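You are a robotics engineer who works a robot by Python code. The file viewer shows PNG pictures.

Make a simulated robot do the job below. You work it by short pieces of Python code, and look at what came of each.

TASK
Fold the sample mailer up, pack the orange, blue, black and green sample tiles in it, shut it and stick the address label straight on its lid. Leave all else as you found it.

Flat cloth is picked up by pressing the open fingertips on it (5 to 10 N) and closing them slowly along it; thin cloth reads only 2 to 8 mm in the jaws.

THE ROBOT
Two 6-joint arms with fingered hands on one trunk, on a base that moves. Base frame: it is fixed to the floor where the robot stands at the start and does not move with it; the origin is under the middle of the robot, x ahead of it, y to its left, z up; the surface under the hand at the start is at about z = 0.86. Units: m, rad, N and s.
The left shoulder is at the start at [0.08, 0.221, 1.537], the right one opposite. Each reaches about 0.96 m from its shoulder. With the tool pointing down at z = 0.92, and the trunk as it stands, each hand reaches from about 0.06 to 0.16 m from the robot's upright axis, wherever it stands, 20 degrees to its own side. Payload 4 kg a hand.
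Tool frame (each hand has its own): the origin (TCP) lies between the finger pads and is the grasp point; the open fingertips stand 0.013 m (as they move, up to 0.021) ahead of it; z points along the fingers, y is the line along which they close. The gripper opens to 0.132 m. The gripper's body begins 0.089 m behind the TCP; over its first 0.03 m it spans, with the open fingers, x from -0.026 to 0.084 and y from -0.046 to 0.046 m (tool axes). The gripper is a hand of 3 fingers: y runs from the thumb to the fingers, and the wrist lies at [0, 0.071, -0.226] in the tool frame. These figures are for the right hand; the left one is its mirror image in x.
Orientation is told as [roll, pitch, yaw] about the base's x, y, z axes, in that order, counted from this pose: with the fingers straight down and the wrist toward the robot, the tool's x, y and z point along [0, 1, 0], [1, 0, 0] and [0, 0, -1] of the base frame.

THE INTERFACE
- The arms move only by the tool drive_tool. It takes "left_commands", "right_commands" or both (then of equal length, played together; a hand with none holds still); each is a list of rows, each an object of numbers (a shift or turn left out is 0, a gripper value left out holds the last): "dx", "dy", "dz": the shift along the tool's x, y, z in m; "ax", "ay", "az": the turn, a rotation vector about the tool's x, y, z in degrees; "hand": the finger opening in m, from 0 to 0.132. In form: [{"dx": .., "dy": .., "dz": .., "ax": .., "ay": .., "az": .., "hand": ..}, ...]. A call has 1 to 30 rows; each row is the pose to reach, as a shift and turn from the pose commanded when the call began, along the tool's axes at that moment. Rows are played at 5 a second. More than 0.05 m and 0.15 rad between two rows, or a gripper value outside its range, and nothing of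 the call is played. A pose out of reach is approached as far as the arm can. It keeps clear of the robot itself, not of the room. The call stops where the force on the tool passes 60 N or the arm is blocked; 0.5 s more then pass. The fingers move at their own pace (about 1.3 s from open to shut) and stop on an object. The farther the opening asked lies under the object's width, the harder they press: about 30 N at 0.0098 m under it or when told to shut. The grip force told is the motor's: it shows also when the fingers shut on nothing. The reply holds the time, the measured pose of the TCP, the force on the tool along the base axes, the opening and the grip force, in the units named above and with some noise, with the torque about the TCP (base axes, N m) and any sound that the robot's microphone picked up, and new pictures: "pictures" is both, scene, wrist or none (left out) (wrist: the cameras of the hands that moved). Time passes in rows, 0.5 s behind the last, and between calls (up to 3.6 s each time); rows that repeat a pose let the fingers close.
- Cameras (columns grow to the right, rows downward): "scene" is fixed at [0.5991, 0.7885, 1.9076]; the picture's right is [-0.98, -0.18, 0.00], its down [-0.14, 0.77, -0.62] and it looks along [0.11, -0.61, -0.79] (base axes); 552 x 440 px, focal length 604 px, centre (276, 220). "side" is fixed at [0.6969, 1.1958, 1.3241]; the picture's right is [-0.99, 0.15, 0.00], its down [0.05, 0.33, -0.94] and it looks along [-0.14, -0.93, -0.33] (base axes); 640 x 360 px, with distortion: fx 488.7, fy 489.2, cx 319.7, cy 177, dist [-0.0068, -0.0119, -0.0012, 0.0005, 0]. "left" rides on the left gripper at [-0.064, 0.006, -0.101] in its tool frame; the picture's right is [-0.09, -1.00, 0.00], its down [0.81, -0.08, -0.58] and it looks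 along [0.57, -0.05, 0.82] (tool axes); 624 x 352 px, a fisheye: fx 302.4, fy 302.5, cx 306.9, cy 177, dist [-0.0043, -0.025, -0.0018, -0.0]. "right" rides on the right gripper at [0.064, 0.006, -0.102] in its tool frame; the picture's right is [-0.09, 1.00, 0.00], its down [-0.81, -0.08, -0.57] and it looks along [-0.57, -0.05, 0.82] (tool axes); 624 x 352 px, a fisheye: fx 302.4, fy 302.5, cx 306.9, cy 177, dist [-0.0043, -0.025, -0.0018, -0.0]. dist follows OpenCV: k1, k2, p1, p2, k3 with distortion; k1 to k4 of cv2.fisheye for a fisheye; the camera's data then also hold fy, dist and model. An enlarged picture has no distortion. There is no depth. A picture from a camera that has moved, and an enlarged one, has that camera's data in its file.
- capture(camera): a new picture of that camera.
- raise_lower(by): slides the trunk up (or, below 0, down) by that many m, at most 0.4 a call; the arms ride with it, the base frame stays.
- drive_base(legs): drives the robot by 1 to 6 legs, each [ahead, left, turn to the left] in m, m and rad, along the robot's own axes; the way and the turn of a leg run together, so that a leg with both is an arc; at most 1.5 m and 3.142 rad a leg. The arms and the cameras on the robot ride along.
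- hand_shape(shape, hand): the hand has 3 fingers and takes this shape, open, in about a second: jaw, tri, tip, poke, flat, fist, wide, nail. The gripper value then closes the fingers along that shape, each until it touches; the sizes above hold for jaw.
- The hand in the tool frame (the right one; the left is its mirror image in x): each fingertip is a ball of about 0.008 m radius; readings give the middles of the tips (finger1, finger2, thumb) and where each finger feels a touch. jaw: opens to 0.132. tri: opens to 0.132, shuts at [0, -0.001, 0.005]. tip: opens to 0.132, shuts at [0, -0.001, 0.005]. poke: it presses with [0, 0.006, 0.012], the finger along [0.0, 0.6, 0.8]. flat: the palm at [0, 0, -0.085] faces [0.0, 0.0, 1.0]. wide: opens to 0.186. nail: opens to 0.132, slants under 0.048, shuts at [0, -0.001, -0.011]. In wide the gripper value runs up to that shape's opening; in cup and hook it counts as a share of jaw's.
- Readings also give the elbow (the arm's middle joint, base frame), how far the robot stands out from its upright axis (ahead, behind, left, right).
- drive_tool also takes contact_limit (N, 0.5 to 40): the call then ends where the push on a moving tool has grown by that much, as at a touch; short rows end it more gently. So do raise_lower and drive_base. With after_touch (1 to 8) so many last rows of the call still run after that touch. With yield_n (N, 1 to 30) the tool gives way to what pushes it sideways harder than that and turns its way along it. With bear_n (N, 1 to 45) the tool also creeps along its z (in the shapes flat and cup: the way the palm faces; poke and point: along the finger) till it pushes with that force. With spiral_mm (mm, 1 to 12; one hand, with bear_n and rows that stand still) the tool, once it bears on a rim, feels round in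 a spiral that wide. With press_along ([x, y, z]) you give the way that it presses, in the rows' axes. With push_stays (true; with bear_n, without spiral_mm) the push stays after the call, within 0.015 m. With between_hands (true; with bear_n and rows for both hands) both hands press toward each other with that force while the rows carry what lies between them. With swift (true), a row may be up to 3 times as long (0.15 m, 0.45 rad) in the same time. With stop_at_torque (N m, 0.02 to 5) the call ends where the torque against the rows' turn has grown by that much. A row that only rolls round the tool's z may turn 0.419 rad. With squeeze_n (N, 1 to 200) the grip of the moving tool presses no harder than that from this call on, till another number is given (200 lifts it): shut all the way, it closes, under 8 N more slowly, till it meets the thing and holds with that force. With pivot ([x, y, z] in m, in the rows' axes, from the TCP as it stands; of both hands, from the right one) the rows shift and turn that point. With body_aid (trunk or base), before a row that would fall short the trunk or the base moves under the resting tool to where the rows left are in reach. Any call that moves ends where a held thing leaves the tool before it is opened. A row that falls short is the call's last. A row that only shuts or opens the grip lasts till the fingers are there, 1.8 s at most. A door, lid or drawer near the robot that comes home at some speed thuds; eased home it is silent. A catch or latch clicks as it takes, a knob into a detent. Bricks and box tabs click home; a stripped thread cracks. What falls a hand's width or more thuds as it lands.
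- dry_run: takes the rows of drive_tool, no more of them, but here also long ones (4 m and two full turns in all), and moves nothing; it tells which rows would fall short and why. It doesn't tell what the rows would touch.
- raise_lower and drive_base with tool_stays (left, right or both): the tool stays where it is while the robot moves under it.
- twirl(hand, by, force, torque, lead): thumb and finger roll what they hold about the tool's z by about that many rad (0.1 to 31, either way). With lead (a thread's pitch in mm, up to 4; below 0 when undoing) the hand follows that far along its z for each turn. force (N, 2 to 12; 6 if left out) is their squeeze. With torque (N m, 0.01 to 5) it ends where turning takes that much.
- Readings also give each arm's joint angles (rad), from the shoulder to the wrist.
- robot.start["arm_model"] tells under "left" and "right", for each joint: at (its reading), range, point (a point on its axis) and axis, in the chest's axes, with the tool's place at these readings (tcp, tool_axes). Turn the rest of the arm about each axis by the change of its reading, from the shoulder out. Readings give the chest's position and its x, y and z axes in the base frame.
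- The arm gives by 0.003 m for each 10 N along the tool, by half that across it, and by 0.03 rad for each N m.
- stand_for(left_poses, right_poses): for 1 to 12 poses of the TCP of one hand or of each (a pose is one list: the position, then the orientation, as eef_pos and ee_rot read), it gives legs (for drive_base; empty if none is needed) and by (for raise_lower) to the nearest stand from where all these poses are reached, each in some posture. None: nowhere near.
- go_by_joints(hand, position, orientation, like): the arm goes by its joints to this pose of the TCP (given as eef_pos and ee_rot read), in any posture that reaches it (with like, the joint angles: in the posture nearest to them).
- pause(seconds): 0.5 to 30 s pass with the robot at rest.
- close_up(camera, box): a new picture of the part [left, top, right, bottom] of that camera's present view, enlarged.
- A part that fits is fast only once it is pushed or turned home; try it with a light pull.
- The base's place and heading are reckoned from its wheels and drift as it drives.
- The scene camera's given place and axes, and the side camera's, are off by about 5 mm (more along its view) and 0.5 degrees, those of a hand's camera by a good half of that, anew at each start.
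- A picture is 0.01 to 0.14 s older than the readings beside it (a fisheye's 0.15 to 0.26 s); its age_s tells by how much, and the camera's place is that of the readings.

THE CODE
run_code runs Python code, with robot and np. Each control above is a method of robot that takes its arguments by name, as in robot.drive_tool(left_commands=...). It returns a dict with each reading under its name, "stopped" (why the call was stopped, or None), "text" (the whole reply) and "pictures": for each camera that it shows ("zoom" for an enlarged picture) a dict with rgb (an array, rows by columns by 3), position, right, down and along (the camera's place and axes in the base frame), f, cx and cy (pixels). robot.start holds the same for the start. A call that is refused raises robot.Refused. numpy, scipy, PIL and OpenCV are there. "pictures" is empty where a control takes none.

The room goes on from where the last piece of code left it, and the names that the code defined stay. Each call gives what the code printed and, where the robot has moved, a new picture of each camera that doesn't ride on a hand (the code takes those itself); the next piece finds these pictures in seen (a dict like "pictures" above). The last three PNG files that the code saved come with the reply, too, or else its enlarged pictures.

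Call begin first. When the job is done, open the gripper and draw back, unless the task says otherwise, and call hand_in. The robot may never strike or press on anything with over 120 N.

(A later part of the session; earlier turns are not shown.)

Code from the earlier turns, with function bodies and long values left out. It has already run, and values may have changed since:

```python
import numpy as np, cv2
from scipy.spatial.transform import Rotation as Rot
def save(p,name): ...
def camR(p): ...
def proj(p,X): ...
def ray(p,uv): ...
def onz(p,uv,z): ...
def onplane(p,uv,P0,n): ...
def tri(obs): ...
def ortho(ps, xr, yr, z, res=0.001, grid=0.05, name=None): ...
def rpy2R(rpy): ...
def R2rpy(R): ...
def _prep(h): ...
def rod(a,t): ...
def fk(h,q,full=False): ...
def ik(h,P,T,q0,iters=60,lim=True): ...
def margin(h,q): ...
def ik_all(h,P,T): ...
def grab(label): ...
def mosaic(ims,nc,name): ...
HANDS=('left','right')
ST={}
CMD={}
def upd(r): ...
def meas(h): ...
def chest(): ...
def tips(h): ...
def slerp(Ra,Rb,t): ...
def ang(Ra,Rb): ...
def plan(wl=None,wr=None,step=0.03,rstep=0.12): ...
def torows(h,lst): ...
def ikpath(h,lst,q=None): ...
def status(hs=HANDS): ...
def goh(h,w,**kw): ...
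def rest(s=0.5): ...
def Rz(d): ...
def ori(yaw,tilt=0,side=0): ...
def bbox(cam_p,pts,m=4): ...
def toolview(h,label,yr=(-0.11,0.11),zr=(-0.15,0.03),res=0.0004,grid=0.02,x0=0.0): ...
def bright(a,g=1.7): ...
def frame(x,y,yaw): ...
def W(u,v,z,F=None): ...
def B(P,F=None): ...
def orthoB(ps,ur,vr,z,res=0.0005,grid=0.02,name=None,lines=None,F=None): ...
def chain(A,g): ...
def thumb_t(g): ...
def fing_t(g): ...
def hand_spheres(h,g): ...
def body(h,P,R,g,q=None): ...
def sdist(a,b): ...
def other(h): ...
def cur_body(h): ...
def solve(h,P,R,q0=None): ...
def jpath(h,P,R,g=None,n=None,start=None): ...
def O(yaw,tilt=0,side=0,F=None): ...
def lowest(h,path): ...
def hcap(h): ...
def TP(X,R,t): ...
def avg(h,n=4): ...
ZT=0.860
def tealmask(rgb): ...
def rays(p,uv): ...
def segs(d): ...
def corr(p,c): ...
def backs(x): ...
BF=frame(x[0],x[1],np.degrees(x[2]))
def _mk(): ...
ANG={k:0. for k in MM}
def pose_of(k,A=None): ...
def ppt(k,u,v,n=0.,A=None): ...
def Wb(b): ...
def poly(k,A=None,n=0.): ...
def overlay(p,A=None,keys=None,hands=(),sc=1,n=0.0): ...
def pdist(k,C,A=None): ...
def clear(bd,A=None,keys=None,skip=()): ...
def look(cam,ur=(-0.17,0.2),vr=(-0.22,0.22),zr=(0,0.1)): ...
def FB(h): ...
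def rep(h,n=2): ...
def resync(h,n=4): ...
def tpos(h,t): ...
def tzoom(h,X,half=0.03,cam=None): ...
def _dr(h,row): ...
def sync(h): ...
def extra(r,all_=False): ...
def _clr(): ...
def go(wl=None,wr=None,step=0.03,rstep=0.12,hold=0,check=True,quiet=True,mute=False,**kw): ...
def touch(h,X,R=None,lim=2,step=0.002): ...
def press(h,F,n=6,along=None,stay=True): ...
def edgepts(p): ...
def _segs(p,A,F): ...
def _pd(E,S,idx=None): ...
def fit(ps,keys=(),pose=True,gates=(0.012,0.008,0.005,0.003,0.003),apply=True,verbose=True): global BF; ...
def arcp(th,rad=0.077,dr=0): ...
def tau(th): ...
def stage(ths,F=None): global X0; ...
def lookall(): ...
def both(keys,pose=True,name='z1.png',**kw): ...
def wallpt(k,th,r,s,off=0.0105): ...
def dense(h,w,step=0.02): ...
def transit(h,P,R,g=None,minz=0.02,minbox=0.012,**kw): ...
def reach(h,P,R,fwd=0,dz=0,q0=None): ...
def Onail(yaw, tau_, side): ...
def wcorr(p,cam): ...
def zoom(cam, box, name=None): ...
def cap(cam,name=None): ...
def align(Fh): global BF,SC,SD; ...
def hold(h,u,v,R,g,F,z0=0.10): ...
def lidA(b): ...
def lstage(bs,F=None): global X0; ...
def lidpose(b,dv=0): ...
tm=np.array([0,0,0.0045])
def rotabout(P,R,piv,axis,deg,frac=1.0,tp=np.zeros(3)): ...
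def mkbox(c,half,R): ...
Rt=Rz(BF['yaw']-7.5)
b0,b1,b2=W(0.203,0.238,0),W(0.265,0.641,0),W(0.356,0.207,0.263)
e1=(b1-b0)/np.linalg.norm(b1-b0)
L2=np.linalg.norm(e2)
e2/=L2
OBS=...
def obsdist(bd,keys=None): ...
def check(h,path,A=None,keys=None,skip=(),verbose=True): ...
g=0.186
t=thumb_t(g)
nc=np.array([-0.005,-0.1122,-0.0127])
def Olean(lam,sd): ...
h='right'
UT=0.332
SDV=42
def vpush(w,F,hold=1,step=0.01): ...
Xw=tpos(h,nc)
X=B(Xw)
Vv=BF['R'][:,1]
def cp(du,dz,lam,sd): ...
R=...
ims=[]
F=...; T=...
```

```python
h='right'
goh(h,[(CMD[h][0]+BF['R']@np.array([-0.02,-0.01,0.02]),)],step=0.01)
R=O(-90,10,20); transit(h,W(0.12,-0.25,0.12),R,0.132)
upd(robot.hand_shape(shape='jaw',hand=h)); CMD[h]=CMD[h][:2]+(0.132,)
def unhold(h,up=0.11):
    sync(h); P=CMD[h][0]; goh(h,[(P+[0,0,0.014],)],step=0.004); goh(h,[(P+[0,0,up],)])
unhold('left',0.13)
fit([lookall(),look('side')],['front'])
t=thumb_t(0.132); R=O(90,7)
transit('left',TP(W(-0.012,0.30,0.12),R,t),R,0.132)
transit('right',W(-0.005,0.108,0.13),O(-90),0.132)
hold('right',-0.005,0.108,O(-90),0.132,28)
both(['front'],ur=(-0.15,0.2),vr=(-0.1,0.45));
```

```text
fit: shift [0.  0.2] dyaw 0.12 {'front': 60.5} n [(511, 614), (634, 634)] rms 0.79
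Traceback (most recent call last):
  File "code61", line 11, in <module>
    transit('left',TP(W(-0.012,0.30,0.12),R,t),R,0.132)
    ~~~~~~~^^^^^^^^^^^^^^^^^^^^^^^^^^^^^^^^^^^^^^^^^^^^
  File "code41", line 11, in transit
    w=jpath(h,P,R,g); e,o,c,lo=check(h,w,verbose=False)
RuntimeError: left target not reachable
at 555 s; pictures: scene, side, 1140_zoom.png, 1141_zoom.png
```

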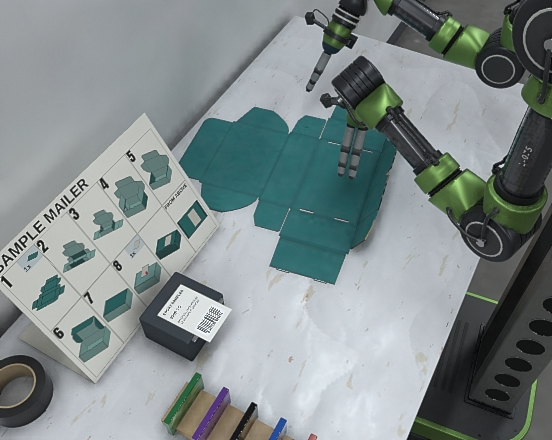

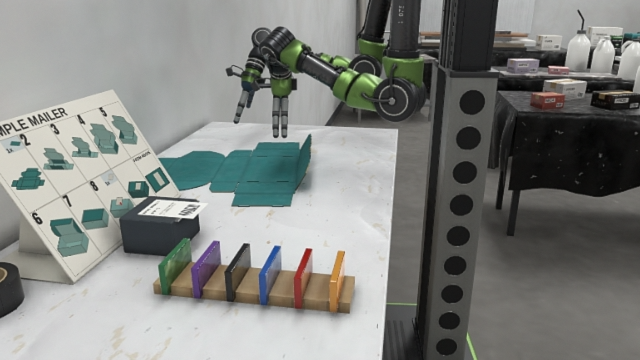

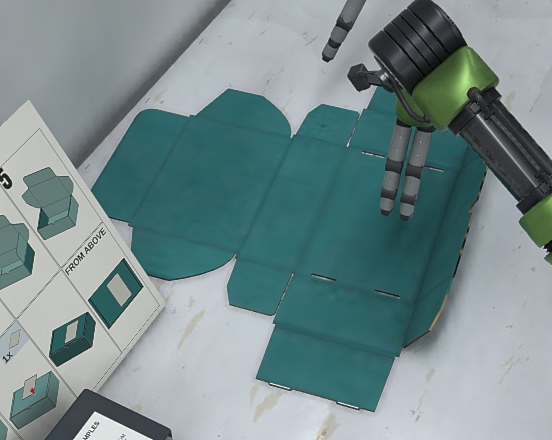

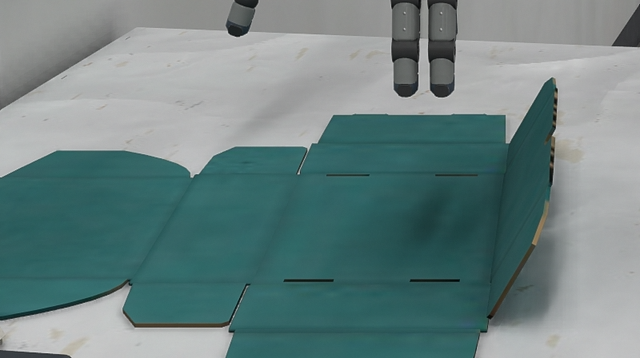

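```python
for dz in (0,0.04,0.08):
    o=[]
    for v,z,ta in((0.30,0.06,7),(0.29,0.008,7),(0.27,0.05,-12),(0.21,0.06,-14)):
        R=O(90,ta); o.append(reach('left',TP(W(-0.012,v,z),R,t),R,0,dz))
    print(dz,o,'right holder',reach('right',W(-0.005,0.108,0.015),O(-90),0,dz),reach('right',W(-0.005,0.108,0.12),O(-90),0,dz),
      'right under tuck',[reach('right',TP(W(0.335,-0.085,0.013),O(y,80),t),O(y,80),0,dz) for y in (40,50,58)])
```

```text
0 [None, 0.07, None, None] right holder 0.78 0.53 right under tuck [0.81, 0.6, None]
0.04 [0.03, 0.17, None, 0.04] right holder 0.88 0.63 right under tuck [0.5, None, None]
0.08 [0.13, 0.28, 0.07, 0.12] right holder 0.99 0.72 right under tuck [None, None, None]
at 555 s; pictures: none, as the robot has not moved
```

```python
def trunk(by,**kw):
    r=upd(robot.raise_lower(by=by,**kw)); print(extra(r),r['stopped'],r['trunk travel left (down, up)']); rest()
    for h in HANDS: sync(h)
trunk(0.088)
t=thumb_t(0.132); R=O(90,7)
goh('left',[(W(-0.02,0.05,0.14),)])
transit('left',TP(W(-0.012,0.30,0.06),R,t),R,0.132)
transit('right',W(-0.005,0.108,0.13),O(-90),0.132)
hold('right',-0.005,0.108,O(-90),0.132,28)
both(['front'],ur=(-0.15,0.2),vr=(-0.1,0.45));
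```

```text
[] None [-0.833, 0.007]
right tcp [ -3.1 109.4  13. ] f1 [ 8.9 34.9  8.7] f2 [-15.7  34.6   8.1] th [ -2.4 184.8   7.9] F [-5.4 -4.2 28.9] [[0.0108, 0.077, 0.0114], [-0.0114, 0.0766, 0.011], [0.0003, -0.0765, 0.0101]]
fit: shift [0.1 0.3] dyaw -0.03 {'front': 60.5} n [(394, 652), (400, 661)] rms 0.77
at 571 s; pictures: scene, side, z1.png
```

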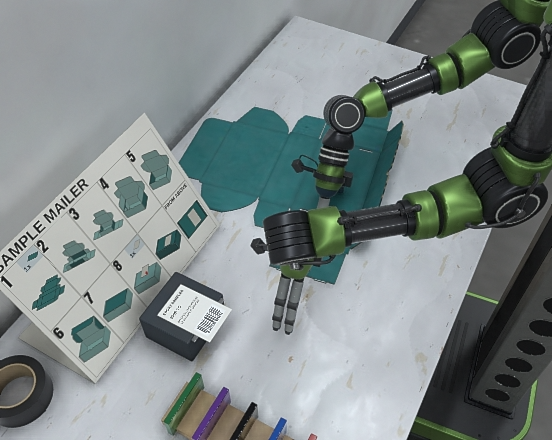

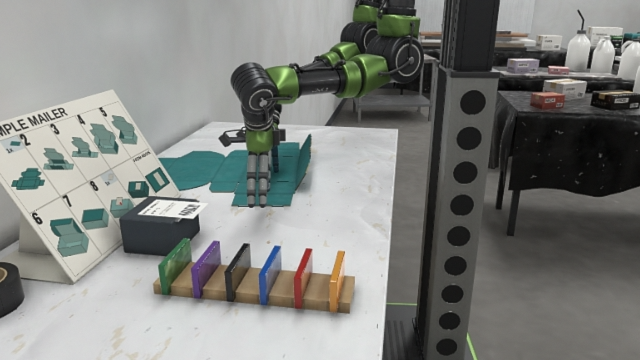

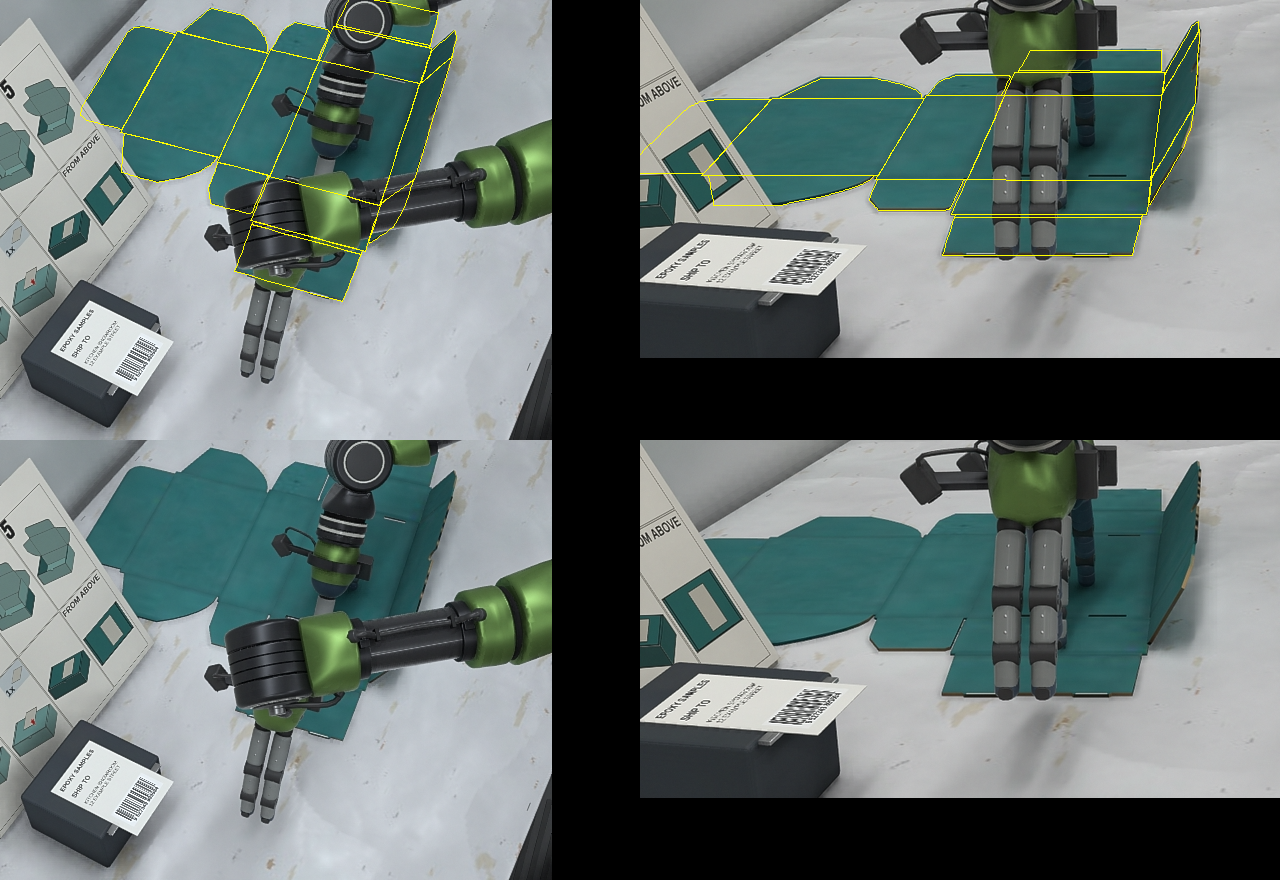

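```python
class Lift:
    def __init__(s,h,edge,din,rad,yaw):
        s.h=h; s.E=np.array(edge,float); s.d=np.array(din,float); s.rad=rad; s.yaw=yaw; s.t=thumb_t(0.132); s.D=BF['R']@s.d; s.ims=[]
    def tau(s,th): return np.interp(th,[0,4,12,25,45],[7,5,-1,-7,-15])
    def pose(s,X,ta): R=O(s.yaw,ta); return (TP(Wb(X),R,s.t),R)
    def engage(s,F=11):
        h=s.h; X=s.E-s.d*0.013
        goh(h,[s.pose(X+[0,0,0.03],7),s.pose(X+[0,0,0.013],7)],hold=1); rest(); sync(h)
        ok=touch(h,s.pose(X+[0,0,0.001],7)[0],step=0.001,lim=1.5); rep(h,1); assert ok
        z=B(tpos(h,s.t))[2]-0.0015; X=s.E-s.d*0.008; X[2]=z
        goh(h,[s.pose(X,7)],step=0.001,hold=1); rep(h,1)
        press(h,F,along=s.D,stay=False,n=6); P,T,F_=rep(h); s.X0=B(tpos(h,s.t)); s.ims.append(tzoom(h,T[2])['rgb']); return F_@s.D
    def arc(s,th): a=np.radians(th); return s.X0+s.d*s.rad*(1-np.cos(a))+np.array([0,0,s.rad*np.sin(a)])
    def stage(s,ths,F=None):
        h=s.h; kw={} if F is None else dict(bear_n=F,press_along=[float(v) for v in CMD[h][1].T@s.D])
        goh(h,[s.pose(s.arc(th),s.tau(th)) for th in ths],step=0.01,hold=1,**kw); s.X0=s.X0+B(tpos(h,s.t))-s.arc(ths[-1])
        P,T,F_=rep(h,1); s.ims.append(tzoom(h,T[2])['rgb']); return F_@s.D
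L=Lift('left',(-0.008,0.2825,0),(0,-1,0),0.079,90)
f=L.engage(10)
if f<-7: f=L.stage(np.arange(0.75,9.1,0.75),10)
if f<-5: f=L.stage(np.arange(10,18.1,1),8)
mosaic(L.ims,3,'z1.png')
```

```text
left tcp [ -8.1 369.8  20.8] f1 [  4.7 444.2  24.8] f2 [-20.  444.2  25.2] th [ -8.4 296.4   8.3] F [ 0.3 -0.   0.7] [None, None, [-0.0001, -0.0746, 0.0125]]
left tcp [ -7.1 365.1  19.7] f1 [  5.5 439.5  23.4] f2 [-19.2 439.5  23.7] th [ -7.  290.4   7.7] F [0.1 1.6 3.5] [None, None, [0.0001, -0.0765, 0.0114]]
left tcp [ -7.8 360.9  19.5] f1 [  4.9 435.3  23.5] f2 [-19.8 435.3  23.8] th [ -7.6 288.9   6.3] F [-1.2  8.1  4.5] [None, None, [-0.0003, -0.0795, 0.0083]]
left tcp [ -8.2 363.6  23.5] f1 [  4.3 438.1  20.7] f2 [-20.4 438.1  21. ] th [ -8.2 288.3  18.3] F [-0.9 12.9  0.9] [None, None, [0.0005, -0.0832, 0.0101]]
left tcp [ -7.4 361.9  28.2] f1 [  5.3 435.8  18.4] f2 [-19.4 435.8  18.7] th [ -7.1 284.3  30.1] F [0.3 4.6 0.3] [None, None, [0.0003, -0.0858, 0.0084]]
at 588 s; pictures: scene, side, z1.png
```

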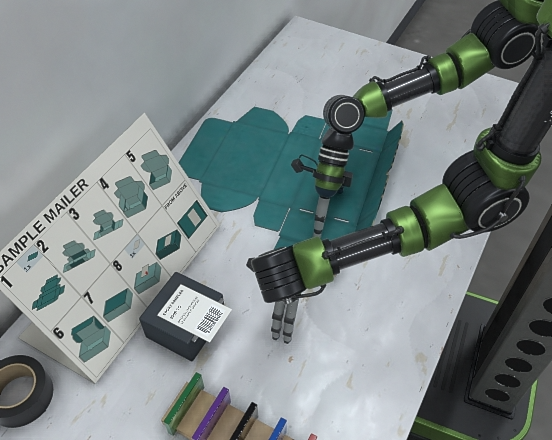

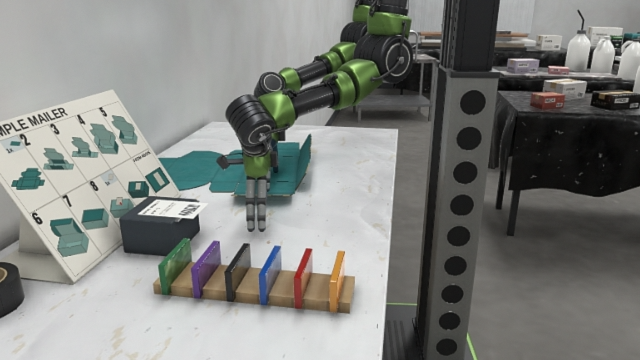

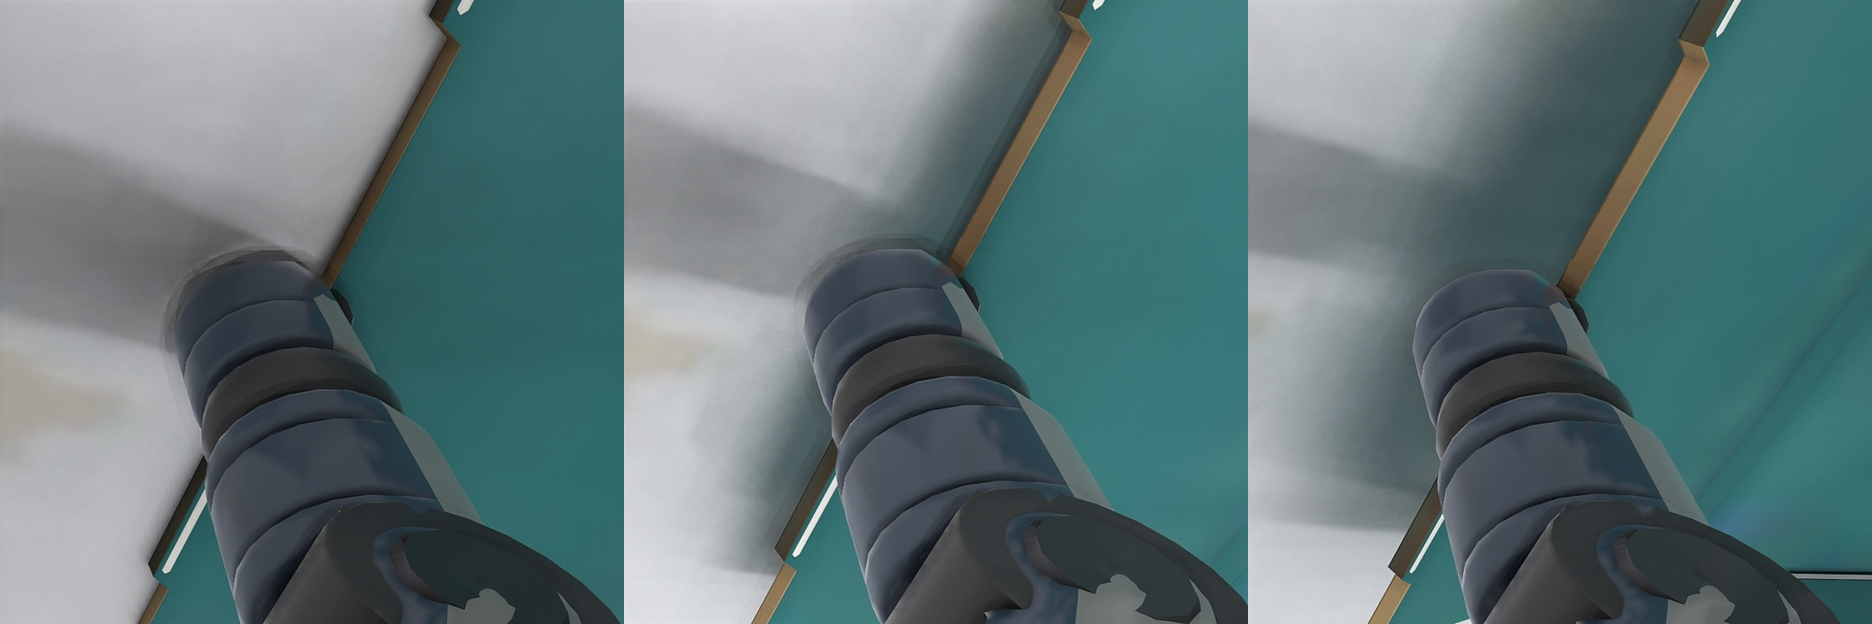

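```python
L.ims=[]
L.X0=L.X0+L.d*0.001
for ths in ([20,22,24,26],[28,30,32,34]):
    f=L.stage(ths); L.X0=L.X0+L.d*0.001
h='left'; X=B(tpos(h,t)); print(X)
for v,z in ((0.266,0.053),(0.255,0.055),(0.24,0.057),(0.225,0.06),(0.217,0.06)):
    goh(h,[L.pose(np.array([-0.008,v,z]),-14)],step=0.004,hold=1); rep(h,1)
L.ims.append(cap(h)['rgb'])
for v in (0.235,0.255,0.28):
    goh(h,[L.pose(np.array([-0.008,v,0.06]),-14)],step=0.004,hold=1); rep(h,1)
p=hcap(h); L.ims.append(p['rgb'])
mosaic(L.ims,2,'z1.png')
```

```text
left tcp [ -6.5 357.4  34.9] f1 [  6.  430.5  20.2] f2 [-18.7 430.5  20.5] th [ -5.9 281.7  40.1] F [0.5 5.1 1. ] [None, None, [0.0008, -0.0843, 0.0101]]
left tcp [ -8.6 350.5  40.3] f1 [  4.1 422.6  21.6] f2 [-20.6 422.7  21.9] th [ -8.6 276.9  50.9] F [-0.1  5.8  1.9] [None, None, [0.0007, -0.0835, 0.0093]]
[-0.0081  0.2742  0.0496]
left tcp [ -7.6 343.   41.5] f1 [  4.9 413.7  17.6] f2 [-19.8 413.7  17.7] th [ -7.5 268.2  57.9] F [0.1 8.5 6.3] [None, None, [0.0019, -0.0842, 0.0093]]
left tcp [ -7.3 334.5  47.6] f1 [  5.9 404.4  22. ] f2 [-18.8 404.6  22.1] th [ -7.5 266.1  59.8] F [-2.7 14.3 15.1] [None, None, [0.0005, -0.0774, 0.0131]]
left tcp [ -7.4 322.3  52.8] f1 [  6.  391.6  25.7] f2 [-18.7 391.9  25.8] th [ -7.6 268.6  58.3] F [-2.3 16.9 26.7] [None, None, [0.0041, -0.0604, 0.0183]]
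left tcp [ -6.1 301.7  56.5] f1 [  7.1 371.   29.3] f2 [-17.6 371.2  29.3] th [ -6.5 229.   74.1] F [-1.   9.  23.9] [None, None, [0.0018, -0.0826, 0.0092]]
left tcp [ -6.3 292.5  57.2] f1 [  6.9 361.8  29.9] f2 [-17.8 362.   29.9] th [ -7.2 218.6  77.7] F [-1.   6.2 24.8] [None, None, [0.0022, -0.0864, 0.0075]]
left tcp [ -7.2 309.   51.6] f1 [  5.5 379.3  26.7] f2 [-19.2 379.3  26.8] th [ -6.5 227.7  75.7] F [0.7 3.6 9.6] [None, None, [0.0008, -0.0941, 0.0034]]
left tcp [ -7.6 328.1  47.5] f1 [  4.8 399.   24.5] f2 [-19.9 399.   24.8] th [ -7.9 254.5  62.5] F [0.5 0.9 1.5] [None, None, [-0.0005, -0.084, 0.0104]]
left tcp [ -7.2 352.9  45.9] f1 [  5.4 424.   23.3] f2 [-19.3 424.   23.5] th [ -7.6 279.3  60.5] F [0.  0.1 0. ]
at 612 s; pictures: scene, side, z1.png
```

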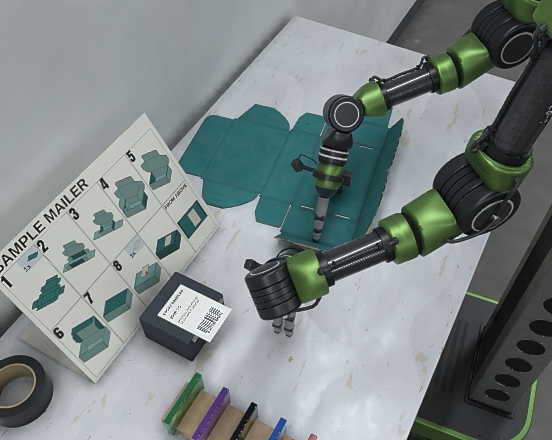

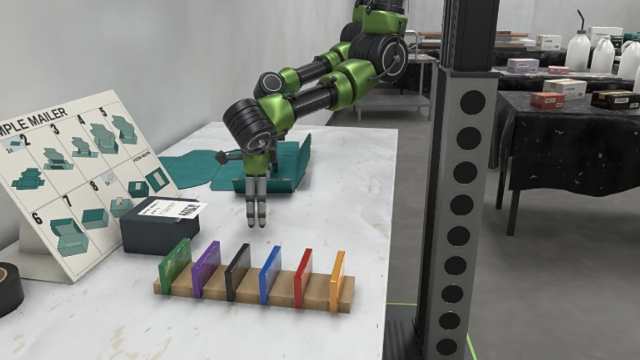

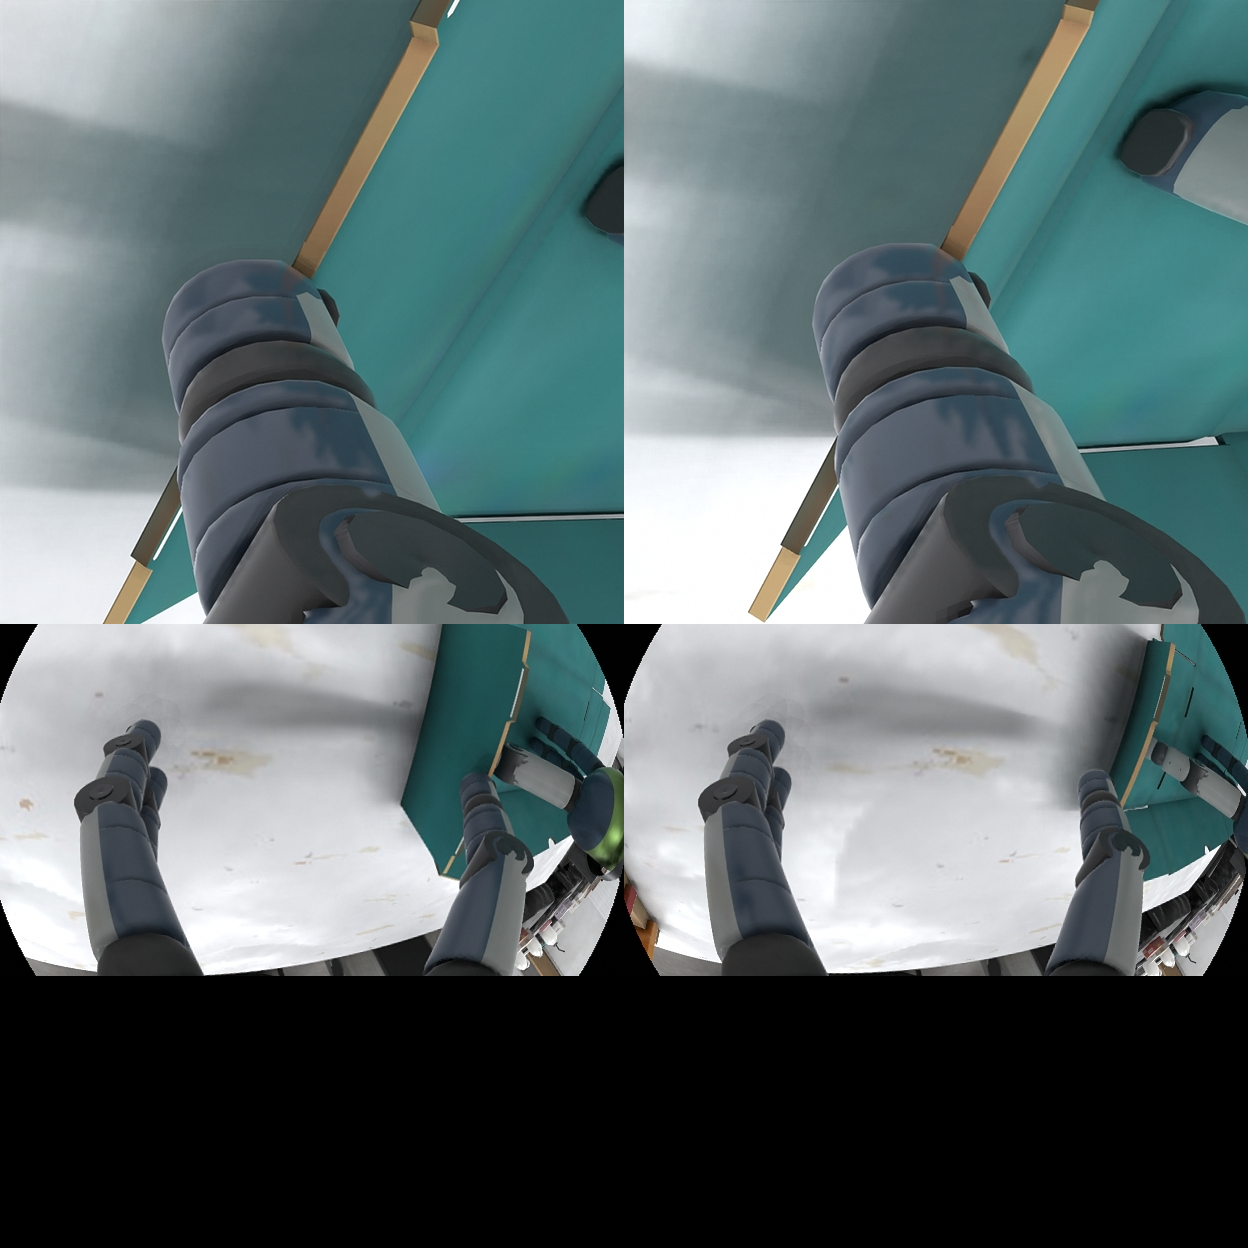

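```python
goh('left',[L.pose(np.array([-0.008,0.31,0.07]),-5)]); rep('right')
ANG['spL']=25; ANG['inL']=25
p=look('scene',ur=(-0.15,0.38),vr=(-0.3,0.3)); q=look('side',ur=(-0.15,0.2),vr=(-0.1,0.3)); pl=hcap('left')
fit([p,q],['front'],gates=(0.02,0.015,0.01,0.005,0.003)); fit([p,q,pl],['spL','inL'],pose=False)
mosaic([overlay(p),overlay(q),overlay(pl),zoom('left',[440,0,624,200])['rgb']],2,'z1.png')
```

```text
right tcp [ -2.2 108.7  14.3] f1 [10.1 34.2  9.4] f2 [-14.2  35.3   9.9] th [ -1.7 183.3   9.6] F [-0.7 -5.2 26.8] [[0.0109, 0.0747, 0.011], [-0.0117, 0.0783, 0.0104], [0.0009, -0.0748, 0.0108]]
fit: shift [  0.9 -11. ] dyaw 0.01 {'front': 60.5} n [(433, 616), (471, 598)] rms 1.01
fit: shift [0. 0.] dyaw 0.00 {'spL': 23.6, 'inL': 22.4} n [(444, 616), (529, 598), (566, 800)] rms 1.21
at 614 s; pictures: scene, side, z1.png
```

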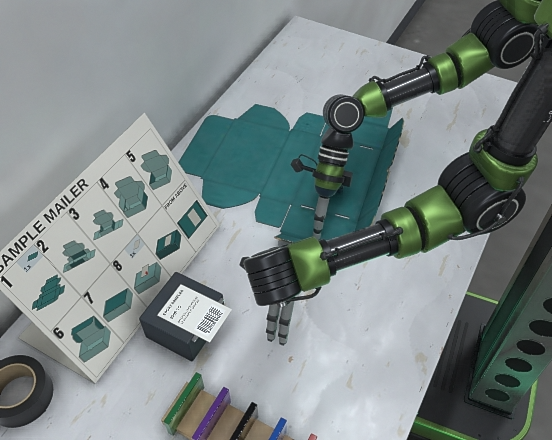

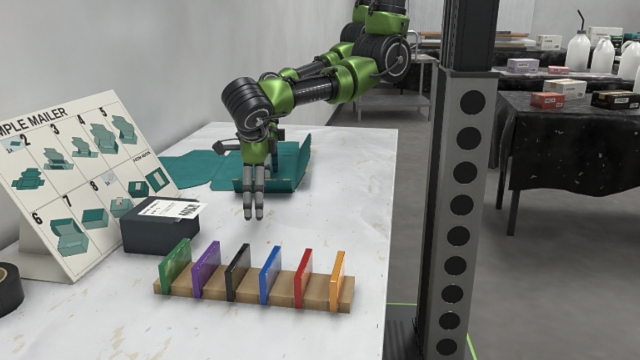

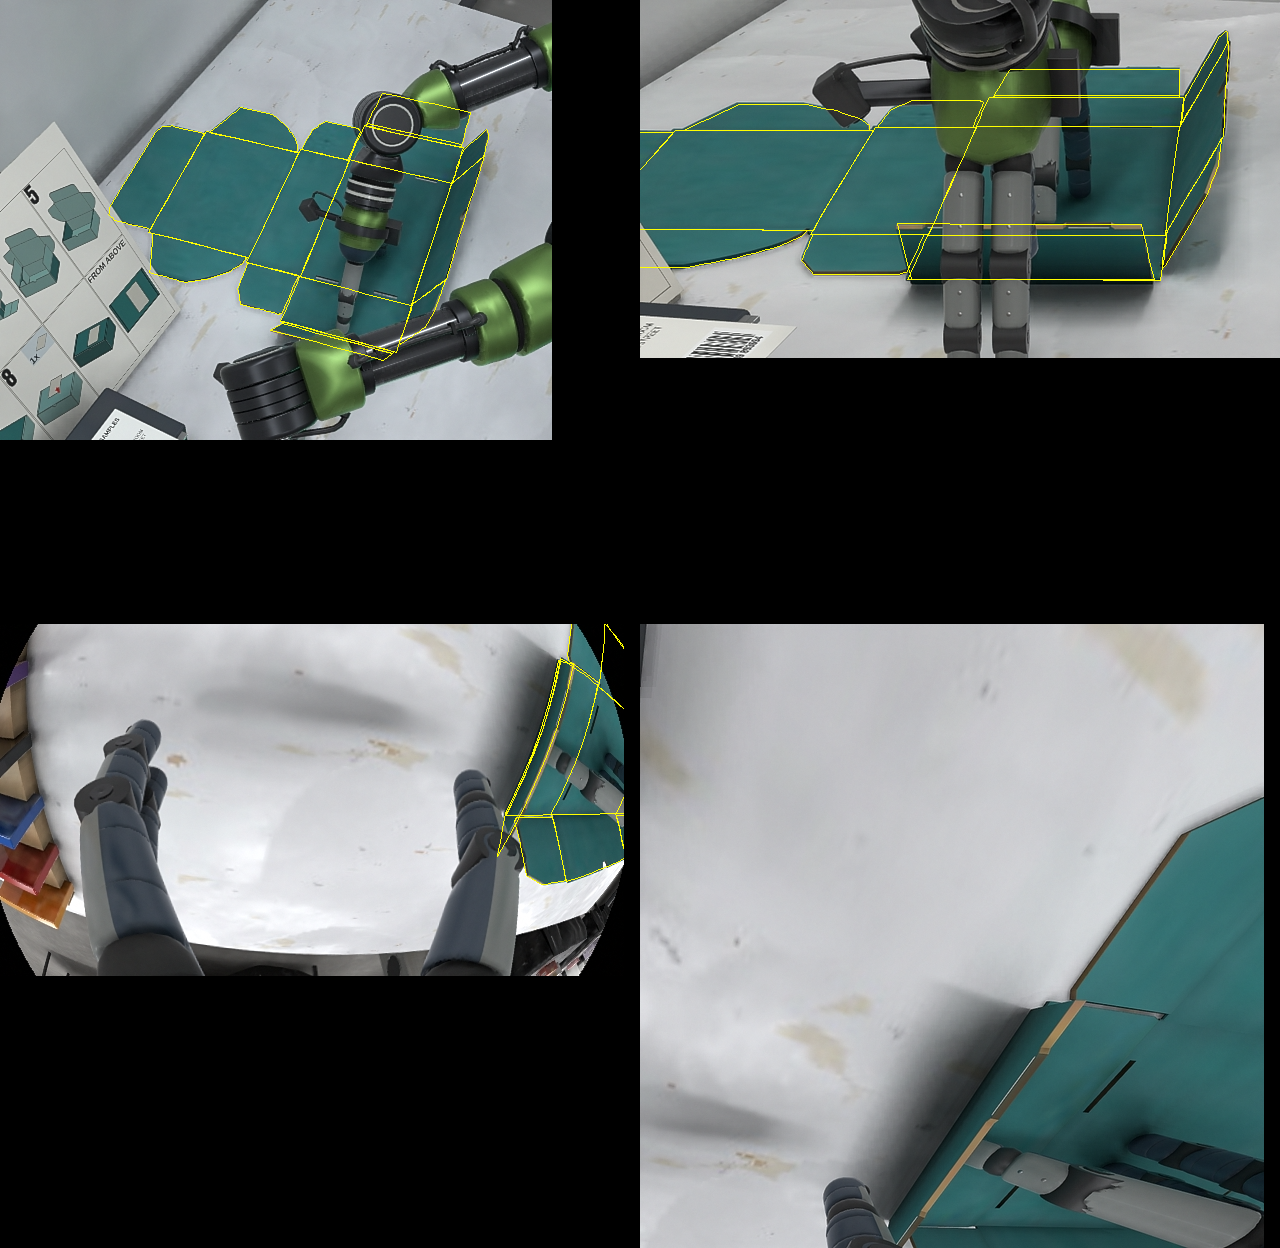

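```python
unhold('right',0.12)
transit('right',W(0.08,-0.30,0.14),O(20,60),0.132)
fit([lookall(),look('side',vr=(-0.2,0.3))],['front','inL'])
Xh=ppt('inL',0.045,0.2825-0.016); print(Xh)
pivT=W(0,-0.28,0.0); U=BF['R'][:,0]
for dz in (-0.09,-0.12,-0.15):
    print(dz,'right',[(y,ti,reach('right',TP(W(0.338,-0.08,0.013),O(y,ti),t),O(y,ti),0,dz)) for y,ti in ((50,85),(58,80),(58,88))])
    for ti in (45,60,70):
        R=O(-90,ti); P=TP(Wb(Xh),R,tm)
        print('   left',ti,[reach('left',*rotabout(P,R,pivT,U,b,0,tm),0,dz) for b in (0,14,27)])
```

```text
fit: shift [-0.1  0.6] dyaw 0.01 {'front': 60.5, 'inL': 23.3} n [(535, 614), (521, 591)] rms 1.01
[0.045  0.2467 0.0484]
-0.09 right [(50, 85, 0.49), (58, 80, None), (58, 88, None)]
   left 45 [0.28, None, None]
   left 60 [0.28, None, None]
   left 70 [0.28, None, None]
-0.12 right [(50, 85, 0.73), (58, 80, 0.54), (58, 88, 0.35)]
   left 45 [0.2, None, None]
   left 60 [0.2, None, None]
   left 70 [0.2, None, None]
-0.15 right [(50, 85, 0.89), (58, 80, 0.74), (58, 88, 0.65)]
   left 45 [0.11, None, None]
   left 60 [0.12, None, None]
   left 70 [0.12, None, None]
at 626 s; pictures: scene, side, 1355_zoom.png, 1356_zoom.png
```

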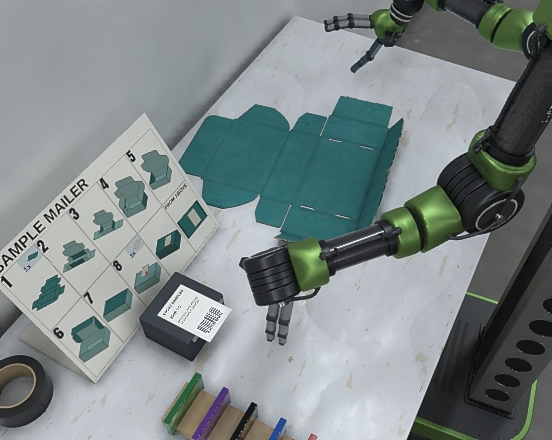

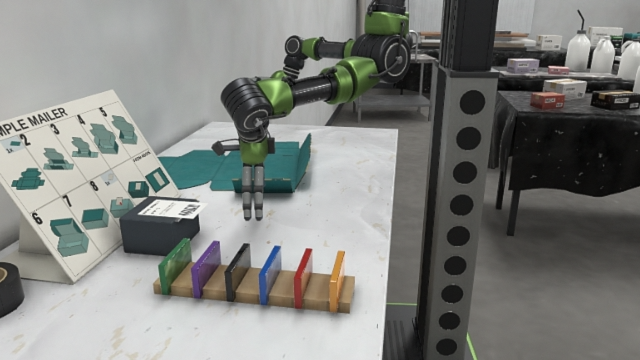

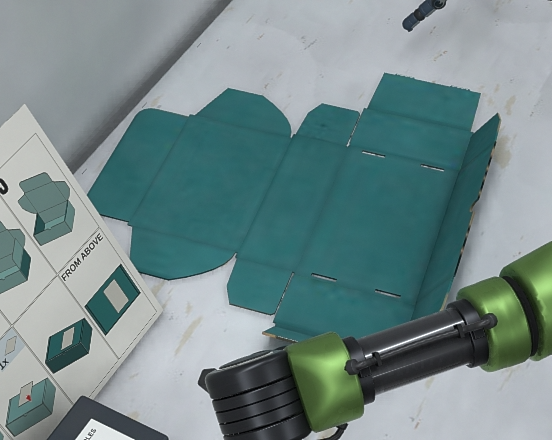

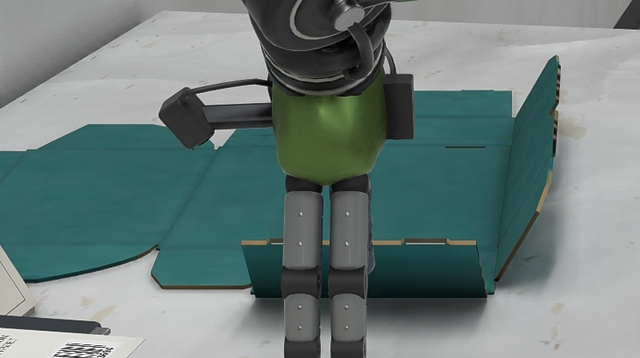

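```python
def Ry(a): return Rot.from_euler('y',a,degrees=True).as_matrix()
for yaw,ti in ((90,-35),(90,-45),(-90,35),(-90,45)):
  for a in (0,20,40,60):
    R=O(yaw,ti); Ra=R@Ry(a); 
    if Ra[:,2]@U<0: Ra=R@Ry(-a)
    P=TP(Wb(Xh),Ra,tm); bd=body('left',P,Ra,0.03)
    print(yaw,ti,a,[reach('left',*rotabout(P,Ra,pivT,U,b,0,tm),0,-0.12) for b in (0,14,27)],clear(bd,skip=('ttip','ftip','t2','f2'))[0],'low %.3f'%((bd[0][:,2]-bd[1]).min()-ZT),obsdist(bd))
```

```text
90 -35 0 [None, None, 0.04] (0.0301, 'inL', 'f1') low 0.027 (0.0692, 'disp', 'wrist')
90 -35 20 [0.14, 0.14, 0.23] (0.0292, 'inL', 'f1') low 0.023 (0.0952, 'disp', 'wrist')
90 -35 40 [0.32, 0.37, 0.12] (0.0292, 'inL', 'f1') low 0.021 (0.116, 'disp', 'cam')
90 -35 60 [0.49, 0.45, 0.12] (0.0157, 'inL', 'palm') low 0.016 (0.1291, 'disp', 'f1')
90 -45 0 [None, None, 0.09] (0.0294, 'inL', 't1') low 0.024 (0.0348, 'disp', 'wrist')
90 -45 20 [0.08, 0.14, 0.28] (0.0289, 'inL', 't1') low 0.021 (0.0726, 'disp', 'wrist')
90 -45 40 [0.26, 0.35, 0.2] (0.0279, 'inL', 't1') low 0.016 (0.0959, 'disp', 'cam')
90 -45 60 [0.42, 0.53, 0.18] (0.0157, 'inL', 'palm') low 0.011 (0.1236, 'disp', 'cam')
-90 35 0 [0.19, None, None] (0.0279, 'inL', 't1') low 0.027 (0.0887, 'disp', 'palm')
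-90 35 20 [0.5, 0.1, None] (0.0274, 'inL', 't1') low 0.027 (0.1064, 'disp', 'palm')
-90 35 40 [0.49, 0.15, None] (0.0095, 'inL', 'cam') low 0.027 (0.1235, 'disp', 't1')
-90 35 60 [0.56, 0.18, None] (-0.0052, 'inL', 'cam') low 0.027 (0.1358, 'disp', 't1')
-90 45 0 [0.2, None, None] (0.0304, 'inL', 't1') low 0.024 (0.0658, 'disp', 'palm')
-90 45 20 [0.48, 0.11, None] (0.0299, 'inL', 't1') low 0.024 (0.0912, 'disp', 'palm')
-90 45 40 [0.53, 0.18, None] (0.009, 'inL', 'cam') low 0.024 (0.1227, 'disp', 'palm')
-90 45 60 [0.57, 0.19, None] (-0.0051, 'inL', 'cam') low 0.020 (0.1379, 'disp', 't1')
at 626 s; pictures: none, as the robot has not moved
```

```python
RH=O(90,-40)@Ry(40)
if RH[:,2]@U<0: RH=O(90,-40)@Ry(-40)
PH=TP(Wb(Xh),RH,tm); up=BF['R']@np.array([0,np.cos(np.radians(47)),np.sin(np.radians(47))])
goh('left',[(CMD['left'][0]+BF['R']@np.array([-0.0,0.0,0.03]),O(90,-5,-15))])
transit('left',PH+up*0.06,RH,0.04)
trunk(-0.12,tool_stays='both'); status()
RU=O(54,85)
transit('right',TP(W(0.26,-0.25,0.06),RU,t),RU,0.132)
w=[(TP(W(0.305,-0.185,0.03),RU,t),RU),(TP(W(0.312,-0.175,0.014),RU,t),RU)]; check('right',dense('right',w)); goh('right',w)
h='left'; w=[(PH,RH,0.04)]; check(h,dense(h,w)); goh(h,w,step=0.015,hold=1)
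goh(h,[(None,None,0.0)],hold=5,squeeze_n=15); rep(h); print(ST['left_finger_gap'],ST['left_grip_force'])
both(['front'],ur=(-0.15,0.38),vr=(-0.3,0.3));
```

```text
[] None [-0.713, 0.127]
  left P [0.7131 0.0962 0.9531] err mm [-0.6 -1.3 -0.6] rot err 0.003 F [0.4, -0.2, 0.2] gap 0.0411 grip 0.1 {}
  right P [ 0.6641 -0.4931  0.9999] err mm [-1.1 -0.8 -0.7] rot err 0.002 F [0.2, 0.4, 0.5] gap 0.1321 grip 0.2 {}
right ik err 0.0000 margin 0.63 | other arm 0.334 upper upper | box (0.0272, 'dustR', 't2') | obs (0.0319, 'wall', 'ftip') | low 0.006
left ik err 0.0000 margin 0.21 | other arm 0.332 upper upper | box (0.0179, 'inL', 'ftip') | obs (0.0909, 'disp', 'f1') | low 0.016
left tcp [ 43.9 248.6  49.9] f1 [ 56.  256.2  48.4] f2 [ 37.5 245.6  37.1] th [ 45.2 241.1  53. ] F [ 0.1 -0.2  0.1] [[-0.0116, 0.0012, 0.0041], [0.0112, 0.001, 0.0052], [-0.0002, -0.0024, 0.0033]]
0.0006 15.2
fit: shift [-0.3  0.4] dyaw 0.04 {'front': 60.9} n [(520, 612), (223, 514)] rms 0.90
at 644 s; pictures: scene, side, z1.png
```

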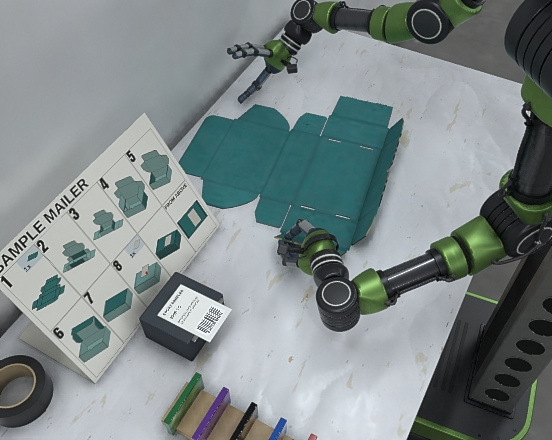

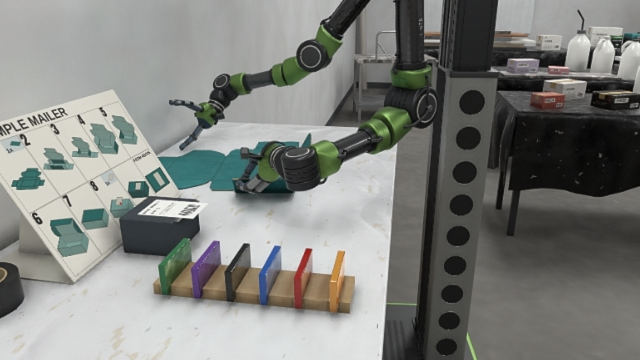

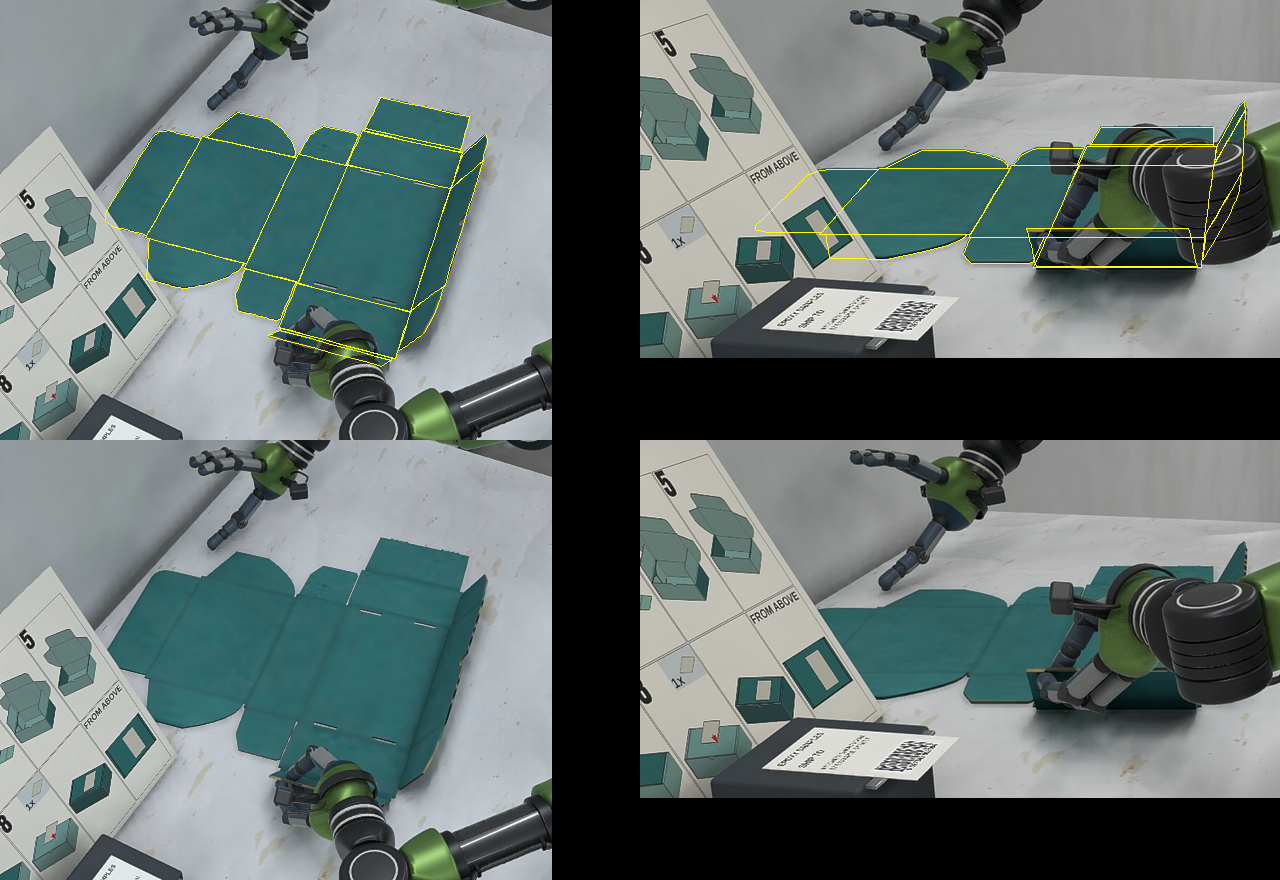

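```python
h='left'; PH,RH=CMD[h][:2]; U=BF['R'][:,0]; pivT=W(0,-0.28,0)
for fr in (1,0.8,0.6):
    w=[rotabout(PH,RH,pivT,U,b,fr,tm)+(0.0,) for b in range(0,31,2)]; print(fr,ikpath(h,w)[1:])
FR=next(fr for fr in (1,0.8,0.6) if ikpath(h,[rotabout(PH,RH,pivT,U,b,fr,tm)+(0.0,) for b in range(0,31,2)])[2]>0.02)
ims=[]
b0=0
for b in (6,14,22):
    goh(h,[rotabout(PH,RH,pivT,U,x,FR,tm) for x in np.arange(b0+1,b+0.1,1)],step=0.01,hold=1); rep(h,1); b0=b
    ims+= [cap('right')['rgb'],look('side',ur=(-0.15,0.38),vr=(-0.3,0.2),zr=(0,0.2))['rgb']]
mosaic(ims,2,'z1.png')
```

```text
1 (0.03556667473211731, 0.0)
0.8 (0.024065944475160465, 0.0)
0.6 (0.00964479471891913, 0.0)
Traceback (most recent call last):
  File "code70", line 5, in <module>
    FR=next(fr for fr in (1,0.8,0.6) if ikpath(h,[rotabout(PH,RH,pivT,U,b,fr,tm)+(0.0,) for b in range(0,31,2)])[2]>0.02)
StopIteration
at 644 s; pictures: none, as the robot has not moved
```

```python
for fr in (1,0.6,0.3,0):
    w=[rotabout(PH,RH,pivT,U,b,fr,tm)+(0.0,) for b in range(0,31,3)]; qs,_,_=ikpath(h,w); print(fr,[round(margin(h,q),2) for q in qs],np.round(qs[-1],2))
```

```text
1 [0.29, 0.31, 0.33, 0.36, 0.38, 0.31, 0.22, 0.13, 0.05, 0.0, 0.0] [ 0.11 -0.18  0.    2.57  0.86 -1.64  1.77]
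0.6 [0.29, 0.3, 0.32, 0.34, 0.36, 0.36, 0.27, 0.19, 0.11, 0.04, 0.0] [ 0.25 -0.23  0.    2.57  1.11 -1.55  1.74]
0.3 [0.29, 0.3, 0.31, 0.33, 0.35, 0.37, 0.32, 0.24, 0.17, 0.1, 0.03] [ 0.34 -0.27  0.    2.53  1.28 -1.49  1.7 ]
0 [0.29, 0.29, 0.3, 0.32, 0.34, 0.37, 0.37, 0.29, 0.22, 0.16, 0.09] [ 0.41 -0.3   0.    2.47  1.44 -1.45  1.67]
at 644 s; pictures: none, as the robot has not moved
```

```python
FR=0.6; ims=[]; b0=0
for b in (6,14,22):
    goh(h,[rotabout(PH,RH,pivT,U,x,FR,tm) for x in np.arange(b0+1,b+0.1,1)],step=0.01,hold=1); rep(h,1); b0=b
    ims+= [cap('right')['rgb'],look('side',ur=(-0.15,0.38),vr=(-0.3,0.2),zr=(0,0.2))['rgb']]
mosaic(ims,2,'z1.png')
```

```text
left tcp [ 41.4 239.8 105.7] f1 [ 53.4 247.5 104.7] f2 [ 35.3 238.3  92. ] th [ 42.7 232.1 108.3] F [-0.1  0.  -0.7] [[-0.0121, 0.002, 0.0045], [0.0107, 0.0013, 0.0052], [-0.0005, -0.0016, 0.0036]]
left tcp [ 43.7 220.8 176.6] f1 [ 55.7 228.6 176.4] f2 [ 37.4 220.3 163.8] th [ 44.9 213.  178.5] F [ 0.1  0.1 -0.8] [[-0.0118, 0.0021, 0.005], [0.0108, 0.0006, 0.0051], [-0.0004, -0.0023, 0.0028]]
left tcp [ 42.7 191.3 243.7] f1 [ 54.7 199.1 244.1] f2 [ 37.1 191.3 230.7] th [ 44.  183.3 245. ] F [-0.  -0.1 -0.8] [[-0.0118, 0.0007, 0.0054], [0.0121, 0.001, 0.0043], [0.0, -0.0018, 0.0026]]
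at 652 s; pictures: scene, side, z1.png
```

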